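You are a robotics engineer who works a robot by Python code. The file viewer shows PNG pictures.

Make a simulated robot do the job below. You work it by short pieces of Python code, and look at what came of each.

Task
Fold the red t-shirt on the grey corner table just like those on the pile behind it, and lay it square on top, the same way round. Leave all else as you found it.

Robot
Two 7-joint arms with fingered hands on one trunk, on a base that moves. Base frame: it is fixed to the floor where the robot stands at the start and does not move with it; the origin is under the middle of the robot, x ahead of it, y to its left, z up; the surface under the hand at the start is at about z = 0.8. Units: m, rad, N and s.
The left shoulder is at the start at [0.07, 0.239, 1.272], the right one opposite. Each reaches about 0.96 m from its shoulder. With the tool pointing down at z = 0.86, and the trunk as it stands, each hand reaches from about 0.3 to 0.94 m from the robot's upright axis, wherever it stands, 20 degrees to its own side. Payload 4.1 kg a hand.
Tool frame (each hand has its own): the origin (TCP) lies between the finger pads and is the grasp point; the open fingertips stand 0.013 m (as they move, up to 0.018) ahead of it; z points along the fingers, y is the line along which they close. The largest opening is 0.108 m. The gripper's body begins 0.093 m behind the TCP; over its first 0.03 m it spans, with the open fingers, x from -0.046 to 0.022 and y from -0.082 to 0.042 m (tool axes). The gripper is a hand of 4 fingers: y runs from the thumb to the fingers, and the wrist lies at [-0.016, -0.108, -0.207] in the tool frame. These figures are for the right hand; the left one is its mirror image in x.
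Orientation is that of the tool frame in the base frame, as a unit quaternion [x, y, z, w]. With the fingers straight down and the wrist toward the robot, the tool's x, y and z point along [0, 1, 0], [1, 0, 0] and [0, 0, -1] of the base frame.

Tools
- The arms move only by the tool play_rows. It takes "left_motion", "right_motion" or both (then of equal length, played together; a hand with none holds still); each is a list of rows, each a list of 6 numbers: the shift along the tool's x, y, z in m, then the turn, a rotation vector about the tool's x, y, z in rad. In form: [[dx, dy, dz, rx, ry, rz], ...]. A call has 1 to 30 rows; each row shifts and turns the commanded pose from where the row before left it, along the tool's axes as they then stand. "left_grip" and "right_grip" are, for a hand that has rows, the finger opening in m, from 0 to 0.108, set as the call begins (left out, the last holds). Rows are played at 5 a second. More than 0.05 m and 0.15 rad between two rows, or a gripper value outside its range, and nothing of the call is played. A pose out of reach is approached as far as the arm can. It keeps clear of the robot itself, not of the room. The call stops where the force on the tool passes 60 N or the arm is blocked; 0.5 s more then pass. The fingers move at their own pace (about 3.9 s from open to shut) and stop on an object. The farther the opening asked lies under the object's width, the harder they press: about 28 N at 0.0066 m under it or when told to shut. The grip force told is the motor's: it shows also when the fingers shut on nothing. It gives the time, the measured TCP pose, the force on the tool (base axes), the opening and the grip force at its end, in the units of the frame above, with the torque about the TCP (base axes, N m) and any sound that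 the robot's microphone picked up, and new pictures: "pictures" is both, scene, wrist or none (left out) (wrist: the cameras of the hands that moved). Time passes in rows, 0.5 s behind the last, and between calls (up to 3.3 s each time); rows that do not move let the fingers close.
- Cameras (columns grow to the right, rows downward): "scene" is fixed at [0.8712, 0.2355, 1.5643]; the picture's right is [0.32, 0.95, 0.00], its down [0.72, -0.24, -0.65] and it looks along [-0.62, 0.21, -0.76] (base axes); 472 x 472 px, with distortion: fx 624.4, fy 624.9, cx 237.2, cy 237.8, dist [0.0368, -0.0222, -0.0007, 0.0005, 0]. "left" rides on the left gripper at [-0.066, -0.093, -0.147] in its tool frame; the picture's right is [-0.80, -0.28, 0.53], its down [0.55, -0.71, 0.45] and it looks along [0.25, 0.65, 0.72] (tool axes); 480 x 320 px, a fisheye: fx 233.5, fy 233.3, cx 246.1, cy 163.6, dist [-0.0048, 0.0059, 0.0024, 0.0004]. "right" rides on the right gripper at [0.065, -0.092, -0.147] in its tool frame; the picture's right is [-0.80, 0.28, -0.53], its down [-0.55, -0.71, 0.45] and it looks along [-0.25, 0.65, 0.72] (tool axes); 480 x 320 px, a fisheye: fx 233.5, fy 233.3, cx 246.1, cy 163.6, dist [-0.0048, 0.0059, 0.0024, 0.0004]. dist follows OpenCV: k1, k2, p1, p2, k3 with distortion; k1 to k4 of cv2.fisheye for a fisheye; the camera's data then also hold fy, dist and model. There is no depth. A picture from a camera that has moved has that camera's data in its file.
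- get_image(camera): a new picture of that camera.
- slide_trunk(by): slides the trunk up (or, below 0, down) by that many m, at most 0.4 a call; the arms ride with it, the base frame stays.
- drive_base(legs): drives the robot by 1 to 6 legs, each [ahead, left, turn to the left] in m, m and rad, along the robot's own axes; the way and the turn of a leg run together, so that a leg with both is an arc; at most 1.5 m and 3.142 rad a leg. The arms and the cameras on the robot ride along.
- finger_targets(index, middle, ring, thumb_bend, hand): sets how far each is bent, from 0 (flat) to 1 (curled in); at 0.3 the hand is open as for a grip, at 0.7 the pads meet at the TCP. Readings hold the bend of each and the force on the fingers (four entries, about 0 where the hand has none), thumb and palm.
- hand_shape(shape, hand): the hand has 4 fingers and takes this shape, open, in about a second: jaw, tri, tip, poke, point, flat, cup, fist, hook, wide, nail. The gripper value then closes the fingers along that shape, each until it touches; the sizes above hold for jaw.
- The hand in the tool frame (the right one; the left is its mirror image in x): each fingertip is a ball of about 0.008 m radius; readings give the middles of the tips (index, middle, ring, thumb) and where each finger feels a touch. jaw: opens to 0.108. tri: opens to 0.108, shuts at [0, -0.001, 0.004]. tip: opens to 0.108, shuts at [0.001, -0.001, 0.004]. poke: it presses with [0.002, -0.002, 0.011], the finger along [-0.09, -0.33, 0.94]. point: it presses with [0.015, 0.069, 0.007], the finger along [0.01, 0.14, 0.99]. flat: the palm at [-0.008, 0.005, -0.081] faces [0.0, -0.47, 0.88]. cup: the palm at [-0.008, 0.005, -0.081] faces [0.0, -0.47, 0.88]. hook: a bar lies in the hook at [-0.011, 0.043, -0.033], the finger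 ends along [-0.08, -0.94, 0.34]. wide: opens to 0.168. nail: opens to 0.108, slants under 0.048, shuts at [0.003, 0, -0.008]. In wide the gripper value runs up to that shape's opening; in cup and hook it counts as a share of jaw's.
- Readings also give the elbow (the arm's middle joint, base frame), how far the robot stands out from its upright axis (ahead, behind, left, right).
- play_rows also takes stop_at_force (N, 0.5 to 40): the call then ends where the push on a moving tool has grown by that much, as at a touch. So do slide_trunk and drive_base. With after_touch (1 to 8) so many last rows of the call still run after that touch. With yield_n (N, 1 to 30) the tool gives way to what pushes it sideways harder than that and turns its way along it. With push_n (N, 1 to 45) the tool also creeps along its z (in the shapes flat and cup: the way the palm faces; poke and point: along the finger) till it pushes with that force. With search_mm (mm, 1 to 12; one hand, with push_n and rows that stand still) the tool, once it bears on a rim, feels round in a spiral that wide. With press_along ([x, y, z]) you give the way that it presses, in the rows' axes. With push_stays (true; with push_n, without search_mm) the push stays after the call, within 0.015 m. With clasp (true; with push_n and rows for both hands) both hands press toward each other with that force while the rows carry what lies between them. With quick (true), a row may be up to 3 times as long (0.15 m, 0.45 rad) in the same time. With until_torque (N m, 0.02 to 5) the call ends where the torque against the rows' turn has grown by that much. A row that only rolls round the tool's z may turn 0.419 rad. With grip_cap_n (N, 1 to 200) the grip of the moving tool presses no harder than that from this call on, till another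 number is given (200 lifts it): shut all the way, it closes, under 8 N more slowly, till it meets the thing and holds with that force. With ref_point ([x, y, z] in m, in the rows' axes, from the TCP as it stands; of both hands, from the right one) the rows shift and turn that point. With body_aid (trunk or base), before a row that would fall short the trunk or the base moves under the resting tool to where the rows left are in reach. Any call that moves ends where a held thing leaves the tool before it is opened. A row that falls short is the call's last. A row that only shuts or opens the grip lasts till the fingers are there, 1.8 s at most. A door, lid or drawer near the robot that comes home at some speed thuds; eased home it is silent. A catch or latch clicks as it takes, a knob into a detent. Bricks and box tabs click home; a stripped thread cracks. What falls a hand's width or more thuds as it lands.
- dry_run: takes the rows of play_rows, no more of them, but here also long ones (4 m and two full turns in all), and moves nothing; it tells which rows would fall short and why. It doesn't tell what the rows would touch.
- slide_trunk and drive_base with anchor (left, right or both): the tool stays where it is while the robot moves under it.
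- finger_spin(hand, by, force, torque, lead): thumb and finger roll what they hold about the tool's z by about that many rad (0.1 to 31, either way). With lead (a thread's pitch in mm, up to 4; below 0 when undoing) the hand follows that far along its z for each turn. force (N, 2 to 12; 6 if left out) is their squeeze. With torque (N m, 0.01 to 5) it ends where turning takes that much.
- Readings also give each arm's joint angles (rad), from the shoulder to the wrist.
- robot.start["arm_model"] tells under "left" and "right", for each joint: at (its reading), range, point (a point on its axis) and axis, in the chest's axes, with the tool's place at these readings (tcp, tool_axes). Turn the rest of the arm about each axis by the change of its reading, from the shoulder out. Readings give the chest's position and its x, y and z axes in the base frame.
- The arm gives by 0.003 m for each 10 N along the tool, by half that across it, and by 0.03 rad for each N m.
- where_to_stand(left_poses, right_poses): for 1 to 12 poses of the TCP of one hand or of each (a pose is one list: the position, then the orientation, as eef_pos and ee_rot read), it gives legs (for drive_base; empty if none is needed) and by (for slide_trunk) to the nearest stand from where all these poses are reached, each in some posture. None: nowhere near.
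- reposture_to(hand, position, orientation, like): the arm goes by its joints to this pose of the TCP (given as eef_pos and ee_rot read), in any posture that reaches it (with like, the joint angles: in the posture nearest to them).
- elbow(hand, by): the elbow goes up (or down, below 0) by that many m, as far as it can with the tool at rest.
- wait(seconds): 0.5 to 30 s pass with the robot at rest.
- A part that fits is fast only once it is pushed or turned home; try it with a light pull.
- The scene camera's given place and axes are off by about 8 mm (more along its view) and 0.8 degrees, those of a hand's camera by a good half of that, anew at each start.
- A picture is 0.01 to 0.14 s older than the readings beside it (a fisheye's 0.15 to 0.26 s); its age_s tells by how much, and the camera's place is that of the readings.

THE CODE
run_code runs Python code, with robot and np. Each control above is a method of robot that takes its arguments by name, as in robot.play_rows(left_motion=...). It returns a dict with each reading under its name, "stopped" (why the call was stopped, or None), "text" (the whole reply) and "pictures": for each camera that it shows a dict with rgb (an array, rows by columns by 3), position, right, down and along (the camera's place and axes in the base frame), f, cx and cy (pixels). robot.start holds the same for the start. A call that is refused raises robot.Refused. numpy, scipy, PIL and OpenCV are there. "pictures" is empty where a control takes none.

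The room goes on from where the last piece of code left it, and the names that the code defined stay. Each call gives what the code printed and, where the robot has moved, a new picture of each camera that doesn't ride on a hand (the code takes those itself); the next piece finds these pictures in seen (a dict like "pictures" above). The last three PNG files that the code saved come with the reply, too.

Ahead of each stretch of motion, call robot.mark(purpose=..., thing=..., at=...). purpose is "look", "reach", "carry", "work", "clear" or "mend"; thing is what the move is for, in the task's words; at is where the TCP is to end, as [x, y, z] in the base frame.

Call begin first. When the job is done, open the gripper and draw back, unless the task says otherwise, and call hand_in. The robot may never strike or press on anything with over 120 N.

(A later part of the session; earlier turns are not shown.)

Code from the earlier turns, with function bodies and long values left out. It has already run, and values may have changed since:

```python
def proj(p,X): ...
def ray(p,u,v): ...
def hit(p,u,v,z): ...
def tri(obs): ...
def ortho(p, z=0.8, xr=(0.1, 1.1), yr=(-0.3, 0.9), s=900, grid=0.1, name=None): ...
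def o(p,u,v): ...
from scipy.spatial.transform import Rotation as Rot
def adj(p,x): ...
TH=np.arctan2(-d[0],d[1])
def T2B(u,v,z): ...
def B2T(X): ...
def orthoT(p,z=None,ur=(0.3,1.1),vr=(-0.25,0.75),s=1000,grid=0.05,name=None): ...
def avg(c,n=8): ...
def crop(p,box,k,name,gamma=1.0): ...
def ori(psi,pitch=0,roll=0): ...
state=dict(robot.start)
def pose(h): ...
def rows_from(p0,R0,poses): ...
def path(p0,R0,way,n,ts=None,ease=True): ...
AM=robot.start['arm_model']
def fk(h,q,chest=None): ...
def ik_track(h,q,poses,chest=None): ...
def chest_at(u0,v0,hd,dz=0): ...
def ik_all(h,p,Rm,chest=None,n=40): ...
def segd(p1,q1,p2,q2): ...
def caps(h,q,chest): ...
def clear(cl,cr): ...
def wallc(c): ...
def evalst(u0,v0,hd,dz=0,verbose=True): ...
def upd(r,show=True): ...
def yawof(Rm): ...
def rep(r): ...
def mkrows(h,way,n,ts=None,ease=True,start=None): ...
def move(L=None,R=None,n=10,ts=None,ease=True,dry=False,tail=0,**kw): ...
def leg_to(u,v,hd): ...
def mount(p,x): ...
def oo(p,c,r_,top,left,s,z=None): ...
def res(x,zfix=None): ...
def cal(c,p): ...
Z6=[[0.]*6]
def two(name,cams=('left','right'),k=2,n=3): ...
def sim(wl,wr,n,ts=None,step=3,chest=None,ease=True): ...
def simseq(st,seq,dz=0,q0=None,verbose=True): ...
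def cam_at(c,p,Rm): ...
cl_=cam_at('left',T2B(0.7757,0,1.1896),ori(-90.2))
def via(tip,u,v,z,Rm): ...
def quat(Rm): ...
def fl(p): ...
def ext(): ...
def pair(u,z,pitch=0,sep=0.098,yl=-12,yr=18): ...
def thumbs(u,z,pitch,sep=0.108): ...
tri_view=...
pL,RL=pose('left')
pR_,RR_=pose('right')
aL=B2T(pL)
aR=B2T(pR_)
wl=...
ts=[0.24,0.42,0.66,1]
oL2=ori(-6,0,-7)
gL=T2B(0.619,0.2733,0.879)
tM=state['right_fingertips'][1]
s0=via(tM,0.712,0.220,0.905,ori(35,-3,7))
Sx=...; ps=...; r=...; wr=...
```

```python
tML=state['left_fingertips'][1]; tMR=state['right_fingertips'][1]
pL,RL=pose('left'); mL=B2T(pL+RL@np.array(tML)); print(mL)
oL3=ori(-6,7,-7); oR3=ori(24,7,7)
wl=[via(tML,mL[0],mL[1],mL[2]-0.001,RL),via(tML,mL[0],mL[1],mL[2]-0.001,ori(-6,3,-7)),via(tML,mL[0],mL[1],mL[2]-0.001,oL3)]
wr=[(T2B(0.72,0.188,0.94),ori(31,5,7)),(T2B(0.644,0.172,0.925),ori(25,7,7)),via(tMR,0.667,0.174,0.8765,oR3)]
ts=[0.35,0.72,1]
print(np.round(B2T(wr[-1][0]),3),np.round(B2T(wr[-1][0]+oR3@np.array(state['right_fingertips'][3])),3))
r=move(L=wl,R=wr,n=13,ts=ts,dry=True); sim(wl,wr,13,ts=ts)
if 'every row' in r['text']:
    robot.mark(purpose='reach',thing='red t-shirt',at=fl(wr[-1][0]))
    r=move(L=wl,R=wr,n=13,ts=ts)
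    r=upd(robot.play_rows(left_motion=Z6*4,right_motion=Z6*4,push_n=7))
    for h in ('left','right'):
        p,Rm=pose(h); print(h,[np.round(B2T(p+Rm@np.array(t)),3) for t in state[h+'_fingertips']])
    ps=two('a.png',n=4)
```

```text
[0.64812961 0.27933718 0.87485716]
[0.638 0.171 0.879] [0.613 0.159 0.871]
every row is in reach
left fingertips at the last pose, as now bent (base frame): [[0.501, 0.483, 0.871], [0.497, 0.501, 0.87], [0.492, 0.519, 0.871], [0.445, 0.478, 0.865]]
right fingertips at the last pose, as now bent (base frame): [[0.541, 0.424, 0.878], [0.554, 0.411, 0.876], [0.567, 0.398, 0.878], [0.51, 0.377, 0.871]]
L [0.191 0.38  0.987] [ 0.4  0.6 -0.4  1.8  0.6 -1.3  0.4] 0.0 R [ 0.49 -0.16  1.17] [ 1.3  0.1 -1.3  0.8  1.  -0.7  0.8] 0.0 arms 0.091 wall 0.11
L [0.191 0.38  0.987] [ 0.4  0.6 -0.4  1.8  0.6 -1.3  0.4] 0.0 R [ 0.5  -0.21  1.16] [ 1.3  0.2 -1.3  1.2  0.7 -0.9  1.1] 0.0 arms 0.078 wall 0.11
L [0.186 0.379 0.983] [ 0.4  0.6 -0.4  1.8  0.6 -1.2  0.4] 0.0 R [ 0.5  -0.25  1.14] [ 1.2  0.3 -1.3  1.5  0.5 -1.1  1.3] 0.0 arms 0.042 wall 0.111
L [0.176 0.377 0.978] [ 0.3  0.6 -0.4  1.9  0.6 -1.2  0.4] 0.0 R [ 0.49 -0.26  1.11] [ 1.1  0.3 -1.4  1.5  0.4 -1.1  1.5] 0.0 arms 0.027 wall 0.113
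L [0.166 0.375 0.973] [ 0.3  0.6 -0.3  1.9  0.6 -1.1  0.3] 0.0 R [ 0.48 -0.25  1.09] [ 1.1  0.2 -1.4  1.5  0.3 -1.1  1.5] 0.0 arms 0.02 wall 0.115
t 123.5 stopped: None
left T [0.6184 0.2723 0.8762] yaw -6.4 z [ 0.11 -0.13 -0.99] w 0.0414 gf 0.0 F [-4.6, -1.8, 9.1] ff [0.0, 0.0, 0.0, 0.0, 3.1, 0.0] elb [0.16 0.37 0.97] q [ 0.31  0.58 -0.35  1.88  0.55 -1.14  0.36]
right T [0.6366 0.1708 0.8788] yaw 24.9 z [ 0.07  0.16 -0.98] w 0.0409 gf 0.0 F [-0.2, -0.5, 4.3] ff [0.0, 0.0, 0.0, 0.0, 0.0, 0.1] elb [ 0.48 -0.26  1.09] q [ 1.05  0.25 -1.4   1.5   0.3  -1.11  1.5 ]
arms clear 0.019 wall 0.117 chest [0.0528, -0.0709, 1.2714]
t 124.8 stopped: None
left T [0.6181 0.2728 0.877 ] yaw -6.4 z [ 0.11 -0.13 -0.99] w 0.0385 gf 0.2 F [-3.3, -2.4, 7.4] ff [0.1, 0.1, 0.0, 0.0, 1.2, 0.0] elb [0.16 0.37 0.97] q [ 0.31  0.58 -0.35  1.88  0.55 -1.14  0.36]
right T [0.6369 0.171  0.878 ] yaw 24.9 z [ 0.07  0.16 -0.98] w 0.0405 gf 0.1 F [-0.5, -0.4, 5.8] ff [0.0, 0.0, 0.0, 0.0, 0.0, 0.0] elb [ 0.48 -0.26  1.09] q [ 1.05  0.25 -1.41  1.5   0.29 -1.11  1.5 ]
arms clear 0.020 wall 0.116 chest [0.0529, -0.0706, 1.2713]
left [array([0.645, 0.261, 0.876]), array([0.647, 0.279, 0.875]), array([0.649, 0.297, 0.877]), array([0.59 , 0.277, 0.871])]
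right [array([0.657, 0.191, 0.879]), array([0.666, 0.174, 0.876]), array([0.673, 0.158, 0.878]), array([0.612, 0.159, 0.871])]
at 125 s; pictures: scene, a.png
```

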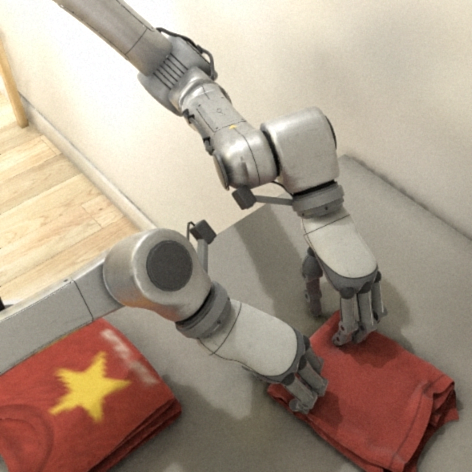

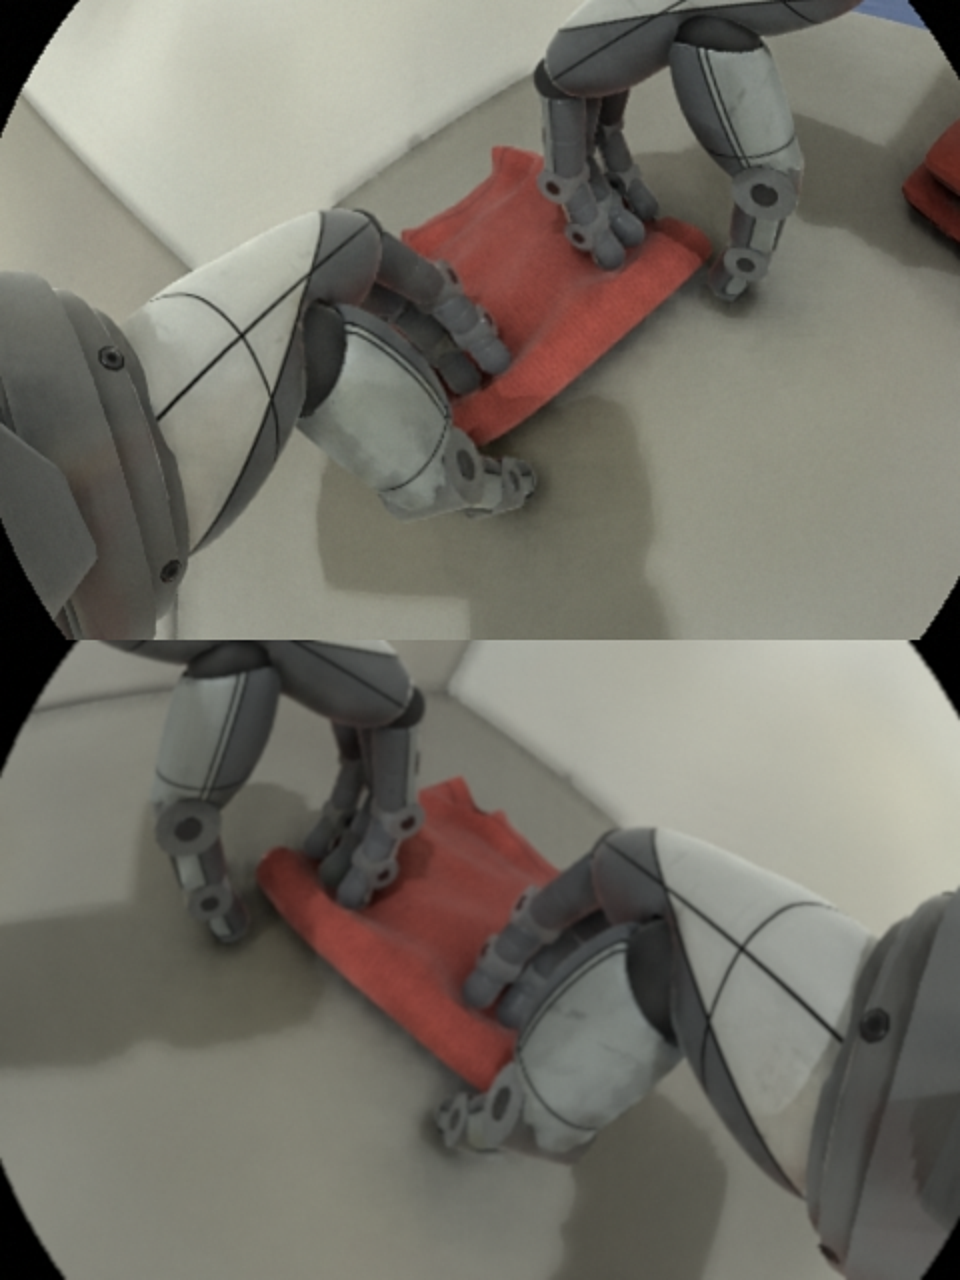

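```python
def set_pair():
    global C0,AL0,REL
    (pl_,Rl_),(pr_,Rr_)=pose('left'),pose('right'); C0=(pl_+pr_)/2; d=B2T(pl_-pr_); AL0=np.degrees(np.arctan2(-d[0],d[1]))
    F=ori(AL0); REL=[(F.T@(pl_-C0),F.T@Rl_),(F.T@(pr_-C0),F.T@Rr_)]
    for r_ in REL: r_[0][2]=0
    print(np.round(B2T(C0),4),AL0)
def both(u,v,z,al,pitch=0):
    F=ori(al,pitch); C=T2B(u,v,z); return [(C+F@a,F@b) for a,b in REL]
set_pair()
def simW(Ws,n=8):
    ql,qr=state['left_joint angles'],state['right_joint angles']; prev=[pose('left'),pose('right')]
    for w in Ws:
        A=ik_track('left',ql,path(*prev[0],[w[0]],n)); B=ik_track('right',qr,path(*prev[1],[w[1]],n)); ql,qr=A[-1][0],B[-1][0]; prev=w
        cl,cr=caps('left',ql,None),caps('right',qr,None)
        arm=min(segd(a[0],a[1],b[0],b[1])-a[2]-b[2] for i,a in enumerate(cl) for j,b in enumerate(cr) if i<3 or j<3)
        print('L',np.round(B2T(A[-1][2][3]),2),np.round(B2T(A[-1][2][5]),2),np.round(ql,1),round(A[-1][1],3),'R',np.round(B2T(B[-1][2][3]),2),np.round(qr,1),round(B[-1][1],3),'arm',round(arm,3))
plan=[(0.64,0.222,0.97,12,-7),(0.63,0.19,1.07,22,-14),(0.56,0.03,1.11,58,-25),(0.502,-0.13,1.10,90,-32),(0.502,-0.04,1.01,90,-38),(0.502,0.038,0.925,90,-45)]
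Ws=[both(*p) for p in plan]; simW(Ws)
r=robot.dry_run(left_motion=rows_from(*pose('left'),[w[0] for w in Ws]),right_motion=rows_from(*pose('right'),[w[1] for w in Ws])); print(r['text'])
```

```text
[0.6275 0.2219 0.8775] 10.449687130773919
L [0.23 0.39 1.02] [0.52 0.33 1.17] [ 0.5  0.6 -0.3  1.9  0.7 -1.4  0.5] 0.0 R [ 0.5  -0.25  1.16] [ 1.2  0.3 -1.3  1.6  0.6 -1.2  1.4] 0.0 arm 0.044
L [0.28 0.39 1.06] [0.52 0.28 1.28] [ 0.7  0.6 -0.3  2.   0.8 -1.8  0.8] 0.0 R [ 0.53 -0.28  1.23] [ 1.4  0.4 -1.2  1.6  1.  -1.2  1.1] 0.0 arm 0.056
L [0.37 0.38 1.19] [0.44 0.08 1.33] [ 1.1  0.7 -0.9  2.4  1.1 -2.   2.3] 0.0 R [ 0.52 -0.38  1.27] [ 1.4  0.7 -1.   1.8  1.6 -1.4  0.3] 0.0 arm 0.04
L [0.45 0.2  1.23] [ 0.37 -0.12  1.32] [ 1.4  0.3 -1.1  2.3  1.4 -2.   3. ] 0.134 R [ 0.5  -0.45  1.27] [ 1.3  0.9 -1.   2.   1.9 -1.6 -0.2] 0.0 arm 0.047
L [0.37 0.3  1.09] [ 0.37 -0.01  1.23] [ 1.   0.4 -1.1  2.5  0.9 -2.   3. ] 0.058 R [ 0.52 -0.35  1.23] [ 1.3  0.6 -1.1  1.8  1.7 -1.6 -0.1] 0.0 arm 0.038
L [0.26 0.4  1.05] [0.37 0.09 1.14] [ 0.7  0.7 -1.1  2.5  0.7 -1.8  2.9] 0.0 R [ 0.51 -0.24  1.19] [ 1.3  0.3 -1.3  1.4  1.6 -1.6 -0.2] 0.0 arm 0.031
left hand would fall short: row 4, 5, 6 (row 4: joint 6, 7 at its end (1 is at the shoulder); short by 0.083 m and 0.244 rad; the last pose is in reach with the trunk moved by -0.05 m; with body_aid the robot looks for a place from which the rows are in reach)
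left fingertips at the last pose, as now bent (base frame): [[0.412, 0.226, 0.905], [0.394, 0.222, 0.9], [0.376, 0.22, 0.899], [0.403, 0.179, 0.938]]
right fingertips at the last pose, as now bent (base frame): [[0.479, 0.254, 0.907], [0.495, 0.263, 0.901], [0.509, 0.273, 0.9], [0.516, 0.225, 0.937]]
at 125 s; pictures: scene
```

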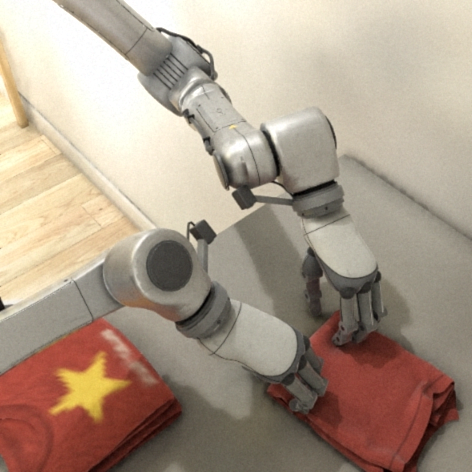

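```python
def both(u,v,z,al,pitch=0,tl=0,tr=0):
    F=ori(al,pitch); C=T2B(u,v,z); out=[]
    for (a,b),t in zip(REL,(tl,tr)):
        out.append((C+F@a,F@Rot.from_rotvec([0,0,-np.radians(t)]).as_matrix()@b))
    return out
def dryW(Ws):
    r=robot.dry_run(left_motion=rows_from(*pose('left'),[w[0] for w in Ws]),right_motion=rows_from(*pose('right'),[w[1] for w in Ws])); return [l for l in r['text'].split('\n') if 'fingertips' not in l]
for p1,p2,tl in [(0,0,0),(0,-20,0),(-10,-30,0),(-10,-30,-15),(0,-35,-15),(-15,-40,-25)]:
    plan=[(0.64,0.222,0.97,12,0,0),(0.63,0.19,1.07,22,p1/2,0),(0.56,0.03,1.10,58,p1,tl/2),(0.502,-0.13,1.09,90,p1,tl),(0.502,-0.04,1.01,90,(p1+p2)/2,tl),(0.502,0.038,0.925,90,p2,tl)]
    Ws=[both(*p) for p in plan]; print(p1,p2,tl,dryW(Ws)); simW(Ws[2:],n=14)
```

```text
0 0 0 ['left hand would fall short: row 4, 5, 6 (row 4: joint 6, 7 at its end (1 is at the shoulder); short by 0.119 m and 0.332 rad; the last pose is in reach with the trunk moved by -0.15 m; with body_aid the robot looks for a place from which the rows are in reach)']
L [0.26 0.01 0.98] [0.39 0.01 1.28] [ 0.5 -0.4 -0.4  2.1 -1.  -2.   0.5] 0.03 R [ 0.5  -0.46  1.33] [ 1.5  1.  -1.4  2.1  1.4 -0.6  0.4] 0.0 arm 0.042
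L [0.23 0.01 0.97] [ 0.43 -0.16  1.17] [ 0.4 -0.4 -0.7  1.6 -1.4 -2.   1.2] 0.22 R [ 0.45 -0.54  1.31] [ 1.3  1.2 -1.2  2.   2.2 -1.  -0.7] 0.0 arm 0.053
L [0.16 0.   0.94] [ 0.38 -0.13  1.15] [ 0.2 -0.4 -0.7  1.8 -1.3 -2.   1.3] 0.093 R [ 0.49 -0.47  1.27] [ 1.3  0.9 -1.3  2.   2.  -0.8 -0.6] 0.0 arm 0.075
L [0.12 0.01 0.92] [ 0.37 -0.08  1.11] [ 0.1 -0.4 -0.7  1.9 -1.1 -2.   1.4] 0.0 R [ 0.51 -0.39  1.21] [ 1.2  0.7 -1.4  1.8  1.8 -0.7 -0.5] 0.0 arm 0.054
0 -20 0 ['left hand would fall short: row 4, 5, 6 (row 4: joint 6, 7 at its end (1 is at the shoulder); short by 0.119 m and 0.332 rad; the last pose is in reach with the trunk moved by 0.15 m; with body_aid the robot looks for a place from which the rows are in reach)']
L [0.26 0.01 0.98] [0.39 0.01 1.28] [ 0.5 -0.4 -0.4  2.1 -1.  -2.   0.5] 0.03 R [ 0.5  -0.46  1.33] [ 1.5  1.  -1.4  2.1  1.4 -0.6  0.4] 0.0 arm 0.042
L [0.23 0.01 0.97] [ 0.43 -0.16  1.17] [ 0.4 -0.4 -0.7  1.6 -1.4 -2.   1.2] 0.22 R [ 0.45 -0.54  1.31] [ 1.3  1.2 -1.2  2.   2.2 -1.  -0.7] 0.0 arm 0.053
L [0.16 0.   0.94] [ 0.38 -0.09  1.17] [ 0.2 -0.4 -0.7  1.9 -1.2 -2.   1.3] 0.104 R [ 0.51 -0.44  1.29] [ 1.4  0.9 -1.4  1.9  1.9 -0.9 -0.4] 0.0 arm 0.071
L [0.12 0.   0.93] [ 0.38 -0.01  1.14] [ 0.1 -0.4 -0.6  2.  -0.9 -2.   1.3] 0.001 R [ 0.53 -0.32  1.25] [ 1.4  0.6 -1.5  1.7  1.8 -0.9 -0.3] 0.0 arm 0.044
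-10 -30 0 ['left hand would fall short: row 4, 5, 6 (row 4: joint 6, 7 at its end (1 is at the shoulder); short by 0.106 m and 0.297 rad; the last pose is in reach with the trunk moved by 0.15 m; with body_aid the robot looks for a place from which the rows are in reach)']
L [0.39 0.37 1.26] [0.41 0.03 1.31] [ 1.3  0.7 -1.2  2.4  1.  -2.   2.4] 0.0 R [ 0.51 -0.43  1.32] [ 1.5  0.9 -1.3  2.   1.6 -0.9  0.4] 0.0 arm 0.04
L [ 0.23 -0.07  1.57] [ 0.37 -0.21  1.3 ] [ 2.8 -0.  -2.   2.   2.3 -0.9  3. ] 0.0 R [ 0.46 -0.52  1.31] [ 1.3  1.1 -1.1  2.   2.1 -1.1 -0.5] 0.0 arm 0.04
L [ 0.2  -0.15  1.51] [ 0.37 -0.08  1.23] [ 2.9 -0.3 -2.4  2.3  2.4 -0.1  3. ] 0.0 R [ 0.52 -0.41  1.28] [ 1.4  0.8 -1.3  1.9  1.8 -1.1 -0.3] 0.0 arm 0.041
L [ 0.29 -0.13  1.45] [0.38 0.02 1.16] [ 2.6 -0.4 -2.6  2.3  2.9  0.4  2.4] 0.051 R [ 0.53 -0.29  1.23] [ 1.4  0.5 -1.4  1.6  1.7 -1.2 -0.2] 0.0 arm 0.036
-10 -30 -15 ['left hand would fall short: row 4, 5, 6 (row 4: joint 6, 7 at its end (1 is at the shoulder); short by 0.063 m and 0.14 rad; the last pose is in reach with the trunk moved by 0.05 m; with body_aid the robot looks for a place from which the rows are in reach)']
L [0.38 0.38 1.22] [0.4  0.05 1.3 ] [ 1.2  0.7 -1.1  2.5  0.9 -2.   2.3] 0.0 R [ 0.51 -0.43  1.32] [ 1.5  0.9 -1.3  2.   1.6 -0.9  0.4] 0.0 arm 0.054
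L [0.45 0.14 1.34] [ 0.35 -0.19  1.29] [ 1.7  0.2 -1.4  2.2  1.4 -2.   3. ] 0.077 R [ 0.46 -0.52  1.31] [ 1.3  1.1 -1.1  2.   2.1 -1.1 -0.5] 0.0 arm 0.08
L [0.42 0.27 1.19] [ 0.35 -0.06  1.22] [ 1.3  0.4 -1.4  2.5  1.  -2.   3. ] 0.051 R [ 0.52 -0.41  1.28] [ 1.4  0.8 -1.3  1.9  1.8 -1.1 -0.3] 0.0 arm 0.077
L [0.33 0.39 1.13] [0.35 0.05 1.13] [ 1.   0.7 -1.5  2.5  0.5 -1.8  2.9] 0.0 R [ 0.53 -0.29  1.23] [ 1.4  0.5 -1.4  1.6  1.7 -1.2 -0.2] 0.0 arm 0.067
0 -35 -15 ['left hand would fall short: row 4, 5, 6 (row 4: joint 6, 7 at its end (1 is at the shoulder); short by 0.072 m and 0.157 rad; another posture of the arm reaches the last pose; with body_aid the robot looks for a place from which the rows are in reach)']
L [0.26 0.01 0.98] [0.39 0.02 1.29] [ 0.5 -0.4 -0.4  2.1 -0.9 -2.   0.5] 0.023 R [ 0.5  -0.46  1.33] [ 1.5  1.  -1.4  2.1  1.4 -0.6  0.4] 0.0 arm 0.058
L [0.21 0.   0.96] [ 0.38 -0.17  1.19] [ 0.4 -0.4 -0.8  1.7 -1.3 -2.   1. ] 0.17 R [ 0.45 -0.54  1.31] [ 1.3  1.2 -1.2  2.   2.2 -1.  -0.7] 0.0 arm 0.097
L [0.15 0.   0.94] [ 0.35 -0.06  1.19] [ 0.2 -0.4 -0.7  2.1 -1.  -2.   1.2] 0.054 R [ 0.51 -0.42  1.3 ] [ 1.4  0.8 -1.4  1.9  1.9 -1.  -0.3] 0.0 arm 0.079
L [0.1  0.02 0.92] [0.35 0.07 1.13] [-0.  -0.4 -0.5  2.3 -0.5 -1.9  1.2] 0.0 R [ 0.53 -0.26  1.26] [ 1.5  0.4 -1.6  1.5  1.8 -1.2 -0.2] 0.0 arm 0.068
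-15 -40 -25 ['left hand would fall short: row 4, 5 (row 4: joint 6, 7 at its end (1 is at the shoulder); short by 0.026 m and 0.052 rad; another posture of the arm reaches the last pose; with body_aid the robot looks for a place from which the rows are in reach)']
L [0.36 0.38 1.16] [0.41 0.07 1.31] [ 1.   0.7 -0.9  2.5  0.8 -2.   2.1] 0.0 R [ 0.51 -0.42  1.31] [ 1.5  0.8 -1.2  1.9  1.6 -1.   0.3] 0.0 arm 0.063
L [0.46 0.17 1.3 ] [ 0.33 -0.15  1.29] [ 1.6  0.3 -1.4  2.3  1.2 -2.   3. ] 0.037 R [ 0.47 -0.51  1.31] [ 1.3  1.1 -1.1  2.   2.  -1.2 -0.4] 0.0 arm 0.089
L [0.4  0.32 1.17] [ 0.34 -0.02  1.21] [ 1.2  0.5 -1.5  2.5  0.7 -1.9  3. ] 0.007 R [ 0.52 -0.39  1.27] [ 1.4  0.7 -1.3  1.8  1.8 -1.3 -0.2] 0.0 arm 0.081
L [0.27 0.44 1.11] [0.33 0.1  1.12] [ 0.8  0.9 -1.5  2.5  0.3 -1.5  2.7] 0.0 R [ 0.52 -0.25  1.23] [ 1.4  0.4 -1.5  1.5  1.7 -1.3 -0.2] 0.0 arm 0.084
at 125 s; pictures: scene
```

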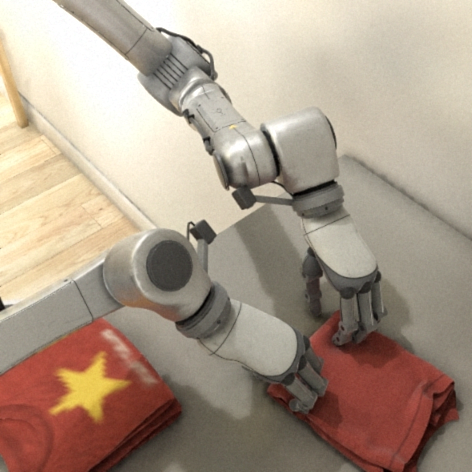

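```python
def evalplan(st,dz,pre,post,verbose=False):
    qs={h:np.array(state[h+'_joint angles']) for h in('left','right')}; prev={h:pose(h) for h in qs}
    log={h:[] for h in qs}; errs=0
    def run(plan,ch):
        nonlocal errs
        for p in plan:
            W=both(*p)
            for h,w in zip(qs,W):
                o_=ik_track(h,qs[h],path(*prev[h],[w],5,ease=False),ch); qs[h]=o_[-1][0]; prev[h]=w; log[h]+=[x[0] for x in o_]; errs=max(errs,max(x[1] for x in o_))
            if verbose:
                cl,cr=caps('left',qs['left'],ch),caps('right',qs['right'],ch)
                arm=min(segd(a[0],a[1],b[0],b[1])-a[2]-b[2] for i,a in enumerate(cl) for j,b in enumerate(cr) if i<3 or j<3)
                print(p,'L',np.round(B2T(cl[0][1]),2),np.round(qs['left'],1),'R',np.round(B2T(cr[0][1]),2),np.round(qs['right'],1),'arm %.3f'%arm)
    run(pre,None)
    x,y,a=state['robot x, y, heading']; s0=np.r_[B2T([x,y,0])[:2],np.degrees(a-TH)]
    for t in np.linspace(0,1,7)[1:]:
        c=chest_at(*(s0+t*(np.array(st)-s0)),t*dz)
        for h in qs:
            o_=ik_track(h,qs[h],[prev[h]],c)[-1]; qs[h]=o_[0]; errs=max(errs,o_[1]); log[h].append(o_[0])
    run(post,c)
    m={}
    for h in qs:
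        Q=np.array(log[h]); rg=np.array(AM[h]['range']); mm=np.minimum(Q-rg[:,0],rg[:,1]-Q).min(0); m[h]=(int(mm.argmin())+1,round(float(mm.min()),2))
    return round(errs,3),m
pre=[(0.64,0.222,0.97,12,0),(0.62,0.17,1.07,22,-3),(0.58,0.02,1.095,40,-8)]
post=[(0.53,-0.10,1.095,70,-12,-5),(0.502,-0.13,1.09,90,-15,-8),(0.502,-0.04,1.01,90,-25,-8),(0.502,0.038,0.925,90,-35,-8)]
for st in [(0.0,-0.2,35),(-0.02,-0.3,40),(-0.02,-0.35,45),(-0.02,-0.4,55),(-0.08,-0.3,35),(-0.1,-0.25,35),(-0.06,-0.35,45),(-0.02,-0.45,50)]:
    for dz in (0,0.1): print(st,dz,evalplan(st,dz,pre,post))
for px in [(668,25),(855,28),(630,8)]: print('floor leg',np.round(B2T(hit(cl_,px[0]/2,px[1]/2,0.0)),2))
```

```text
(0.0, -0.2, 35) 0 (np.float64(0.003), {'left': (6, 0.0), 'right': (4, 0.26)})
(0.0, -0.2, 35) 0.1 (np.float64(0.003), {'left': (6, 0.0), 'right': (4, 0.29)})
(-0.02, -0.3, 40) 0 (np.float64(0.003), {'left': (6, 0.0), 'right': (4, 0.4)})
(-0.02, -0.3, 40) 0.1 (np.float64(0.003), {'left': (6, 0.0), 'right': (4, 0.42)})
(-0.02, -0.35, 45) 0 (np.float64(0.003), {'left': (6, 0.0), 'right': (4, 0.42)})
(-0.02, -0.35, 45) 0.1 (np.float64(0.003), {'left': (6, 0.0), 'right': (4, 0.42)})
(-0.02, -0.4, 55) 0 (np.float64(0.003), {'left': (6, 0.0), 'right': (4, 0.39)})
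(-0.02, -0.4, 55) 0.1 (np.float64(0.003), {'left': (6, 0.0), 'right': (4, 0.41)})
(-0.08, -0.3, 35) 0 (np.float64(0.003), {'left': (6, 0.0), 'right': (4, 0.43)})
(-0.08, -0.3, 35) 0.1 (np.float64(0.008), {'left': (6, 0.0), 'right': (4, 0.16)})
(-0.1, -0.25, 35) 0 (np.float64(0.003), {'left': (6, 0.0), 'right': (4, 0.43)})
(-0.1, -0.25, 35) 0.1 (np.float64(0.003), {'left': (6, 0.0), 'right': (4, 0.43)})
(-0.06, -0.35, 45) 0 (np.float64(0.003), {'left': (6, 0.0), 'right': (4, 0.43)})
(-0.06, -0.35, 45) 0.1 (np.float64(0.003), {'left': (6, 0.0), 'right': (4, 0.43)})
(-0.02, -0.45, 50) 0 (np.float64(0.003), {'left': (6, 0.0), 'right': (4, 0.43)})
(-0.02, -0.45, 50) 0.1 (np.float64(0.09), {'left': (6, 0.0), 'right': (4, 0.39)})
floor leg [-0.56 -2.3   0.  ]
floor leg [-1.16 -1.38  0.  ]
floor leg [-0.59 -2.79 -0.  ]
at 125 s; pictures: none, as the robot has not moved
```

```python
print(evalplan((-0.03,-0.35,45),0,pre,post,True))
pre2=[(0.645,0.222,0.97,11,0),(0.64,0.19,1.06,14,0),(0.62,0.05,1.09,22,-3)]
post2=[(0.55,-0.07,1.095,60,-10,-3),(0.502,-0.13,1.09,90,-15,-5),(0.502,-0.04,1.01,90,-25,-5),(0.502,0.038,0.925,90,-35,-5)]
for st,dz in [((-0.02,-0.35,45),0),((-0.02,-0.35,45),0.08),((-0.02,-0.28,42),0.08)]: print(st,dz,evalplan(st,dz,pre2,post2,True))
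```

```text
(0.64, 0.222, 0.97, 12, 0) L [0.2  0.39 1.  ] [ 0.4  0.6 -0.3  2.   0.6 -1.3  0.4] R [ 0.5  -0.26  1.14] [ 1.2  0.3 -1.3  1.6  0.5 -1.2  1.4] arm 0.043
(0.62, 0.17, 1.07, 22, -3) L [0.26 0.37 1.03] [ 0.6  0.6 -0.3  2.2  0.6 -1.7  0.8] R [ 0.52 -0.32  1.21] [ 1.3  0.5 -1.2  1.8  0.8 -1.2  1.2] arm 0.056
(0.58, 0.02, 1.095, 40, -8) L [0.37 0.36 1.15] [ 1.   0.6 -0.9  2.4  0.7 -2.   1.8] R [ 0.5  -0.46  1.26] [ 1.3  0.9 -1.1  2.1  1.2 -1.   0.8] arm 0.054
(0.53, -0.1, 1.095, 70, -12, -5) L [0.16 0.11 1.17] [ 1.3  0.2 -1.1  1.9  0.7 -1.9  1.8] R [ 0.57 -0.56  1.3 ] [ 1.1  1.4 -1.   2.1  1.6 -1.   0.3] arm 0.048
(0.502, -0.13, 1.09, 90, -15, -8) L [0.18 0.09 1.2 ] [ 1.4  0.1 -1.2  2.   0.8 -2.   2.3] R [ 0.57 -0.54  1.3 ] [ 1.1  1.3 -1.   2.   1.9 -1.1 -0.1] arm 0.053
(0.502, -0.04, 1.01, 90, -25, -8) L [0.1  0.15 1.15] [ 1.2  0.3 -1.2  1.9  0.8 -1.7  2.1] R [ 0.58 -0.41  1.25] [ 1.2  1.  -1.1  1.7  1.7 -1.2 -0. ] arm 0.053
(0.502, 0.038, 0.925, 90, -35, -8) L [0.04 0.18 1.11] [ 1.   0.5 -1.1  1.8  0.8 -1.4  1.9] R [ 0.53 -0.28  1.21] [ 1.3  0.6 -1.2  1.2  1.7 -1.3 -0.2] arm 0.052
(np.float64(0.003), {'left': (6, 0.0), 'right': (4, 0.42)})
(0.645, 0.222, 0.97, 11, 0) L [0.21 0.39 1.01] [ 0.5  0.6 -0.3  2.   0.6 -1.3  0.4] R [ 0.5  -0.26  1.14] [ 1.2  0.3 -1.3  1.6  0.5 -1.2  1.4] arm 0.043
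(0.64, 0.19, 1.06, 14, 0) L [0.25 0.39 1.04] [ 0.6  0.6 -0.3  2.1  0.6 -1.6  0.6] R [ 0.52 -0.29  1.2 ] [ 1.3  0.4 -1.2  1.8  0.6 -1.3  1.4] arm 0.048
(0.62, 0.05, 1.09, 22, -3) L [0.32 0.31 1.04] [ 0.8  0.4 -0.5  2.2  0.4 -1.9  1. ] R [ 0.5  -0.44  1.22] [ 1.2  0.8 -1.1  2.1  0.9 -1.2  1.2] arm 0.065
(0.55, -0.07, 1.095, 60, -10, -3) L [0.16 0.04 1.09] [ 1.  -0.  -0.8  1.8  0.4 -1.9  1.2] R [ 0.58 -0.55  1.29] [ 1.1  1.3 -1.   2.1  1.4 -1.   0.6] arm 0.052
(0.502, -0.13, 1.09, 90, -15, -5) L [0.19 0.1  1.22] [ 1.4  0.2 -1.2  2.   0.9 -2.   2.4] R [ 0.58 -0.54  1.29] [ 1.1  1.3 -0.9  2.   1.8 -1.1 -0. ] arm 0.047
(0.502, -0.04, 1.01, 90, -25, -5) L [0.11 0.16 1.17] [ 1.2  0.4 -1.2  2.   0.8 -1.7  2.2] R [ 0.59 -0.41  1.25] [ 1.2  1.  -1.1  1.7  1.7 -1.2 -0. ] arm 0.047
(0.502, 0.038, 0.925, 90, -35, -5) L [0.05 0.18 1.13] [ 1.   0.5 -1.2  1.8  0.9 -1.4  2. ] R [ 0.54 -0.28  1.21] [ 1.2  0.6 -1.2  1.2  1.7 -1.3 -0.1] arm 0.048
(-0.02, -0.35, 45) 0 (np.float64(0.017), {'left': (6, 0.0), 'right': (4, 0.42)})
(0.645, 0.222, 0.97, 11, 0) L [0.21 0.39 1.01] [ 0.5  0.6 -0.3  2.   0.6 -1.3  0.4] R [ 0.5  -0.26  1.14] [ 1.2  0.3 -1.3  1.6  0.5 -1.2  1.4] arm 0.043
(0.64, 0.19, 1.06, 14, 0) L [0.25 0.39 1.04] [ 0.6  0.6 -0.3  2.1  0.6 -1.6  0.6] R [ 0.52 -0.29  1.2 ] [ 1.3  0.4 -1.2  1.8  0.6 -1.3  1.4] arm 0.048
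(0.62, 0.05, 1.09, 22, -3) L [0.32 0.31 1.04] [ 0.8  0.4 -0.5  2.2  0.4 -1.9  1. ] R [ 0.5  -0.44  1.22] [ 1.2  0.8 -1.1  2.1  0.9 -1.2  1.2] arm 0.065
(0.55, -0.07, 1.095, 60, -10, -3) L [0.13 0.03 1.12] [ 0.9 -0.  -0.8  1.7  0.2 -1.8  1.2] R [ 0.58 -0.55  1.34] [ 1.   1.3 -1.1  2.1  1.2 -0.8  0.6] arm 0.054
(0.502, -0.13, 1.09, 90, -15, -5) L [ 0.12 -0.14  1.07] [ 0.6 -0.4 -0.8  1.7 -0.4 -2.   1.3] R [ 0.58 -0.53  1.36] [ 1.1  1.3 -1.1  2.   1.7 -0.9 -0.1] arm 0.050
(0.502, -0.04, 1.01, 90, -25, -5) L [ 0.09 -0.11  1.04] [ 0.5 -0.3 -0.6  1.7 -0.2 -1.9  1.2] R [ 0.59 -0.4   1.3 ] [ 1.1  0.9 -1.2  1.7  1.6 -1.1 -0.1] arm 0.047
(0.502, 0.038, 0.925, 90, -35, -5) L [ 0.07 -0.07  1.03] [ 0.5 -0.2 -0.4  1.5  0.  -1.6  1.2] R [ 0.53 -0.26  1.25] [ 1.2  0.5 -1.3  1.1  1.7 -1.2 -0.2] arm 0.049
(-0.02, -0.35, 45) 0.08 (np.float64(0.026), {'left': (2, 0.0), 'right': (4, 0.42)})
(0.645, 0.222, 0.97, 11, 0) L [0.21 0.39 1.01] [ 0.5  0.6 -0.3  2.   0.6 -1.3  0.4] R [ 0.5  -0.26  1.14] [ 1.2  0.3 -1.3  1.6  0.5 -1.2  1.4] arm 0.043
(0.64, 0.19, 1.06, 14, 0) L [0.25 0.39 1.04] [ 0.6  0.6 -0.3  2.1  0.6 -1.6  0.6] R [ 0.52 -0.29  1.2 ] [ 1.3  0.4 -1.2  1.8  0.6 -1.3  1.4] arm 0.048
(0.62, 0.05, 1.09, 22, -3) L [0.32 0.31 1.04] [ 0.8  0.4 -0.5  2.2  0.4 -1.9  1. ] R [ 0.5  -0.44  1.22] [ 1.2  0.8 -1.1  2.1  0.9 -1.2  1.2] arm 0.065
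(0.55, -0.07, 1.095, 60, -10, -3) L [0.15 0.06 1.11] [ 0.8 -0.1 -0.9  1.8  0.1 -1.9  1.3] R [ 0.56 -0.54  1.36] [ 1.   1.4 -1.1  2.1  1.3 -0.8  0.6] arm 0.051
(0.502, -0.13, 1.09, 90, -15, -5) L [ 0.12 -0.08  1.06] [ 0.5 -0.4 -0.9  1.7 -0.4 -2.   1.4] R [ 0.56 -0.53  1.37] [ 1.   1.4 -1.1  2.1  1.8 -0.9 -0.2] arm 0.060
(0.502, -0.04, 1.01, 90, -25, -5) L [ 0.09 -0.07  1.03] [ 0.4 -0.3 -0.7  1.7 -0.3 -1.9  1.4] R [ 0.58 -0.4   1.31] [ 1.1  1.  -1.3  1.8  1.6 -1.1 -0.1] arm 0.047
(0.502, 0.038, 0.925, 90, -35, -5) L [ 0.06 -0.03  1.02] [ 0.4 -0.2 -0.5  1.6 -0.  -1.7  1.3] R [ 0.55 -0.27  1.26] [ 1.2  0.7 -1.4  1.3  1.6 -1.2 -0.1] arm 0.049
(-0.02, -0.28, 42) 0.08 (np.float64(0.049), {'left': (2, 0.0), 'right': (4, 0.36)})
at 125 s; pictures: none, as the robot has not moved
```

```python
def mapW(W,st):
    x,y,a=state['robot x, y, heading']; b=T2B(st[0],st[1],0); M=Rot.from_rotvec([0,0,a-TH-np.radians(st[2])]).as_matrix()
    return [(np.array([x,y,0])+M@(p-b),M@Rm) for p,Rm in W]
pre=[(0.645,0.222,0.97,11,0),(0.635,0.18,1.06,16,0),(0.60,0.03,1.09,32,-5)]
for st in [(-0.02,-0.35,45),(-0.02,-0.28,42),(-0.02,-0.40,52),(-0.05,-0.33,45),(-0.02,-0.42,58)]:
  for p1,p2,tl in [(-15,-35,-5),(-25,-40,0),(-10,-30,0)]:
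    post=[(0.60,0.03,1.09,32,-5),(0.54,-0.08,1.092,65,p1*0.8,tl/2),(0.502,-0.13,1.085,90,p1,tl),(0.502,-0.04,1.01,90,(p1+p2)/2,tl),(0.502,0.045,0.925,90,p2,tl)]
    Ws=[both(*p) for p in pre]+[mapW(both(*p),st) for p in post]
    print(st,p1,p2,tl,[l[:150] for l in dryW(Ws)])
```

```text
(-0.02, -0.35, 45) -15 -35 -5 ['every row is in reach']
(-0.02, -0.35, 45) -25 -40 0 ['every row is in reach']
(-0.02, -0.35, 45) -10 -30 0 ['every row is in reach']
(-0.02, -0.28, 42) -15 -35 -5 ['every row is in reach']
(-0.02, -0.28, 42) -25 -40 0 ['every row is in reach']
(-0.02, -0.28, 42) -10 -30 0 ['every row is in reach']
(-0.02, -0.4, 52) -15 -35 -5 ['every row is in reach']
(-0.02, -0.4, 52) -25 -40 0 ['every row is in reach']
(-0.02, -0.4, 52) -10 -30 0 ['every row is in reach']
(-0.05, -0.33, 45) -15 -35 -5 ['every row is in reach']
(-0.05, -0.33, 45) -25 -40 0 ['every row is in reach']
(-0.05, -0.33, 45) -10 -30 0 ['every row is in reach']
(-0.02, -0.42, 58) -15 -35 -5 ['every row is in reach']
(-0.02, -0.42, 58) -25 -40 0 ['every row is in reach']
(-0.02, -0.42, 58) -10 -30 0 ['every row is in reach']
at 125 s; pictures: scene
```

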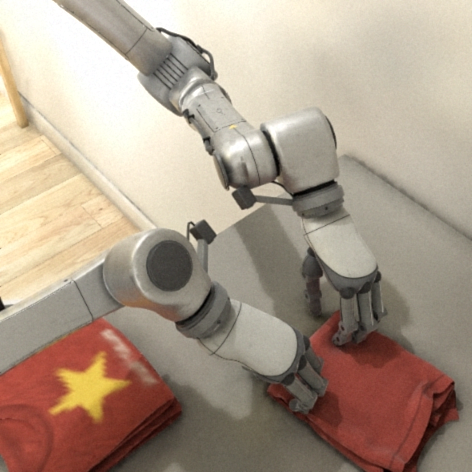

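```python
r=upd(robot.play_rows(left_motion=Z6*8,right_motion=Z6*8,push_n=7,left_grip=0.0,right_grip=0.0))
print(state['left_fingertips'],state['right_fingertips'])
ps=two('a.png',n=4)
crop(ps['left'],(215,60,400,255),5.5,'b.png',0.8)
```

```text
t 128.9 stopped: None
left T [0.6191 0.272  0.8786] yaw -6.4 z [ 0.11 -0.13 -0.99] w 0.0009 gf 27.9 F [-0.7, -3.3, 7.6] ff [0.1, 0.1, 0.0, 0.1, 0.0, 0.1] elb [0.17 0.38 0.97] q [ 0.31  0.58 -0.35  1.88  0.56 -1.15  0.36]
right T [0.6373 0.1713 0.8787] yaw 24.9 z [ 0.07  0.17 -0.98] w 0.0 gf 27.9 F [0.3, 0.8, 7.2] ff [0.1, 0.0, 0.0, 0.0, 0.0, 0.1] elb [ 0.48 -0.26  1.09] q [ 1.05  0.25 -1.4   1.5   0.3  -1.11  1.5 ]
arms clear 0.019 wall 0.116 chest [0.0535, -0.0706, 1.2713]
[[-0.0107, 0.0092, 0.0043], [0.0104, 0.0106, 0.0043], [0.028, 0.0044, 0.0007], [-0.0007, -0.0085, 0.0031]] [[0.0098, 0.0048, 0.0047], [-0.0107, 0.0105, 0.0022], [-0.0281, 0.0032, 0.0016], [0.001, -0.0094, 0.0034]]
at 129 s; pictures: scene, a.png, b.png
```

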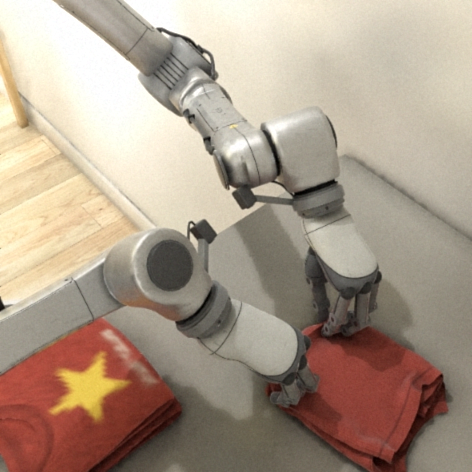

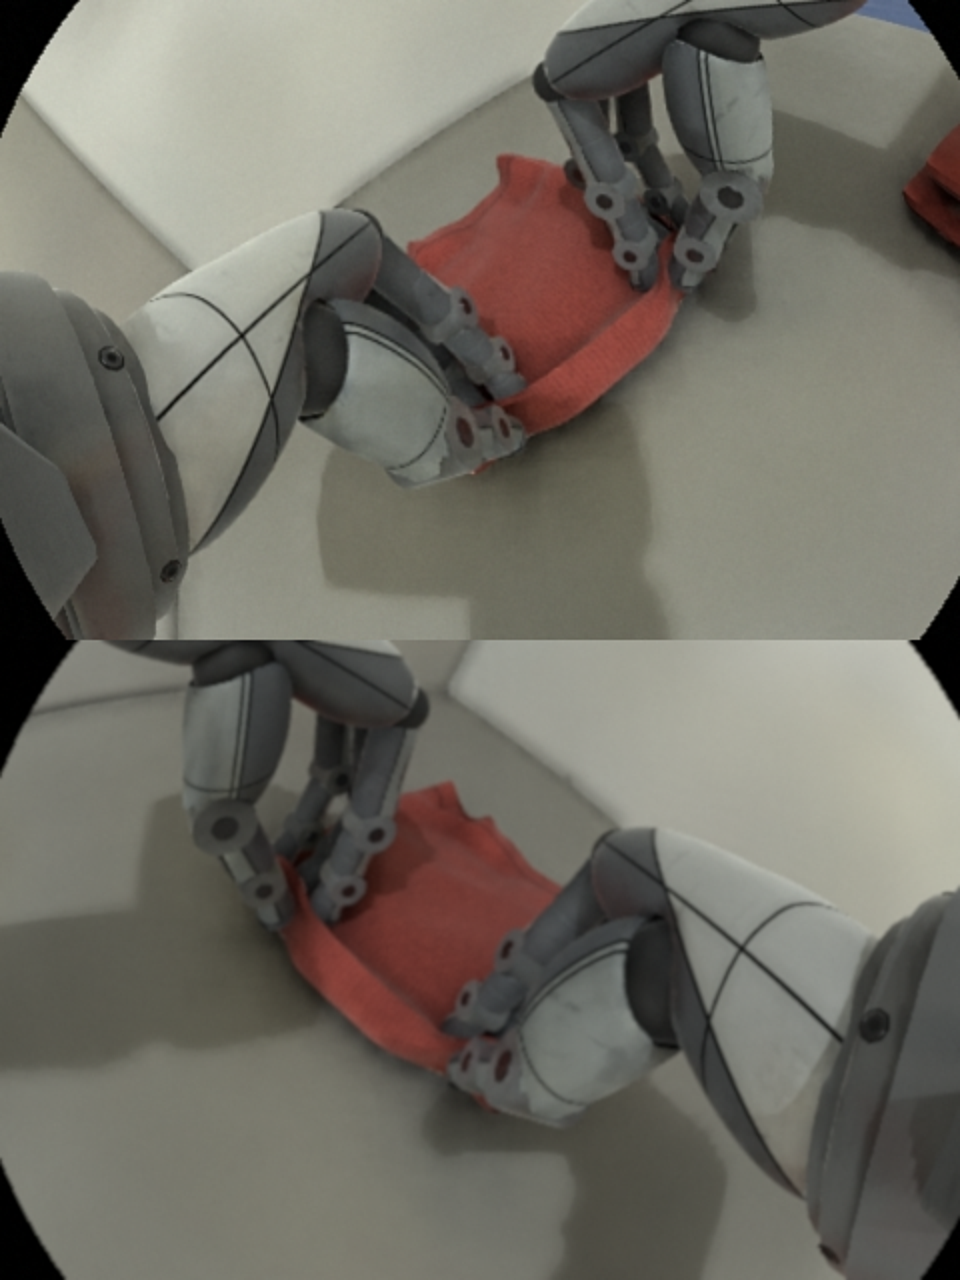

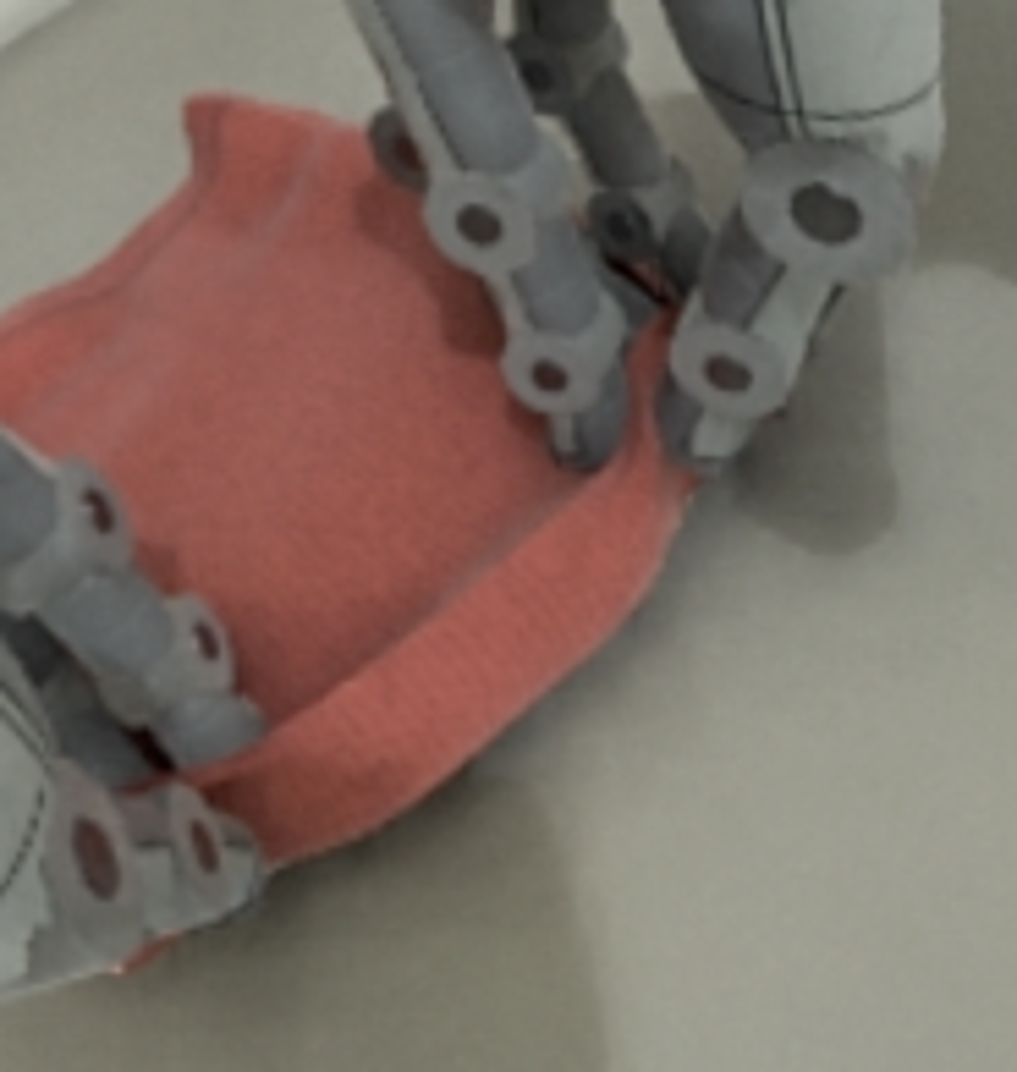

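```python
set_pair()
def moveW(plan,n,ts=None,dry=False,**kw):
    Ws=[both(*p) for p in plan]
    if ts is None:
        (a,_),(b,_)=pose('left'),pose('right'); cs=[(a+b)/2]+[(w[0][0]+w[1][0])/2 for w in Ws]
        d=np.cumsum(np.linalg.norm(np.diff(cs,axis=0),axis=1)); ts=d/d[-1]
    return move(L=[w[0] for w in Ws],R=[w[1] for w in Ws],n=n,ts=ts,dry=dry,**kw)
plan=[(0.634,0.223,0.93,10.5,0),(0.65,0.222,1.02,11,0)]
r=moveW(plan,10,dry=True)
if 'every row' in r['text']:
    robot.mark(purpose='carry',thing='red t-shirt',at=fl(T2B(0.502,0.04,0.925)))
    r=moveW(plan,10); print(ext())
    ps=two('a.png',n=4)
```

```text
[0.6282 0.2216 0.8786] 10.263863164535083
every row is in reach
left fingertips at the last pose, as now bent (base frame): [[0.504, 0.486, 1.014], [0.5, 0.505, 1.013], [0.489, 0.521, 1.013], [0.484, 0.489, 1.013]]
right fingertips at the last pose, as now bent (base frame): [[0.545, 0.418, 1.014], [0.563, 0.408, 1.015], [0.571, 0.391, 1.013], [0.542, 0.402, 1.013]]
t 131.4 stopped: None
left T [0.6403 0.2735 1.0164] yaw -5.8 z [ 0.1  -0.13 -0.99] w 0.0007 gf 27.9 F [-0.2, -0.6, -1.6] ff [0.0, 0.0, 0.0, 0.0, 0.0, 0.1] elb [0.23 0.4  1.03] q [ 0.52  0.66 -0.28  2.    0.7  -1.43  0.48]
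right T [0.6602 0.173  1.0171] yaw 25.4 z [ 0.06  0.16 -0.98] w 0.0 gf 28.2 F [-0.4, 0.7, -0.9] ff [0.1, 0.1, 0.1, 0.0, 0.0, 0.1] elb [ 0.51 -0.26  1.17] q [ 1.24  0.33 -1.26  1.65  0.53 -1.26  1.41]
arms clear 0.018 wall 0.087 chest [0.0548, -0.0689, 1.2721]
0.481
at 132 s; pictures: scene, a.png
```

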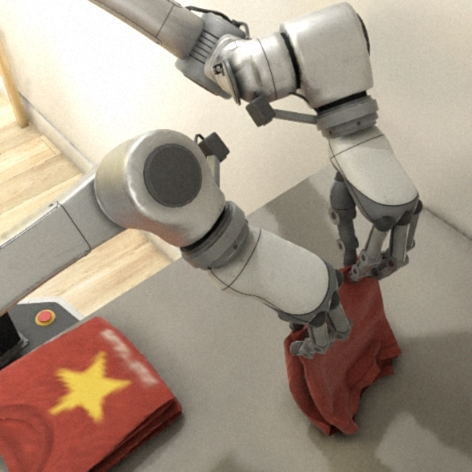

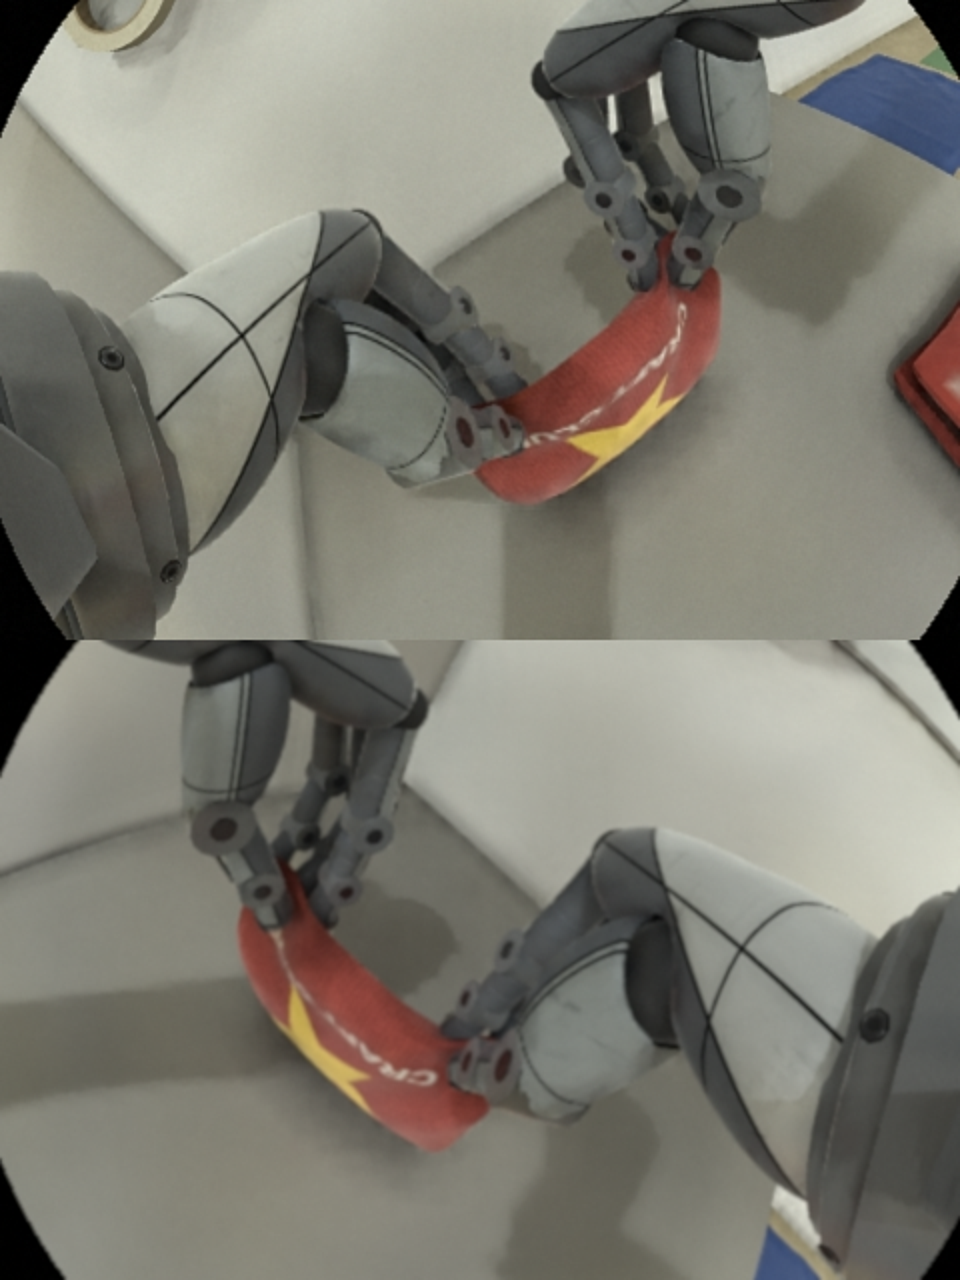

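```python
plan=[(0.648,0.20,1.075,13,0),(0.632,0.12,1.10,22,-3),(0.61,0.04,1.102,32,-5)]
r=moveW(plan,13,dry=True)
if 'every row' in r['text']:
    r=moveW(plan,13); print(ext())
    ps=two('a.png',n=4); Sx=avg('scene',5); crop(Sx,(0,150,330,472),3,'b.png',0.85)
```

```text
every row is in reach
left fingertips at the last pose, as now bent (base frame): [[0.522, 0.292, 1.099], [0.512, 0.309, 1.097], [0.495, 0.319, 1.097], [0.503, 0.289, 1.099]]
right fingertips at the last pose, as now bent (base frame): [[0.585, 0.244, 1.099], [0.606, 0.241, 1.098], [0.618, 0.227, 1.099], [0.588, 0.227, 1.099]]
t 135.6 stopped: None
left T [0.5828 0.0833 1.1026] yaw 15.6 z [ 0.08 -0.13 -0.99] w 0.0004 gf 28.0 F [-0.1, -1.1, -1.5] ff [0.0, 0.1, 0.0, 0.1, 0.1, 0.1] elb [0.35 0.36 1.11] q [ 0.93  0.6  -0.77  2.3   0.59 -1.95  1.46]
right T [ 0.6376 -0.0029  1.1022] yaw 45.9 z [-0.07  0.13 -0.99] w 0.0 gf 28.0 F [-0.7, 0.4, -1.0] ff [0.1, 0.0, 0.0, 0.0, 0.0, 0.0] elb [ 0.5  -0.45  1.24] q [ 1.21  0.84 -1.06  2.07  1.05 -1.13  0.92]
arms clear 0.019 wall 0.134 chest [0.0558, -0.0703, 1.271]
0.43
at 136 s; pictures: scene, a.png, b.png
```

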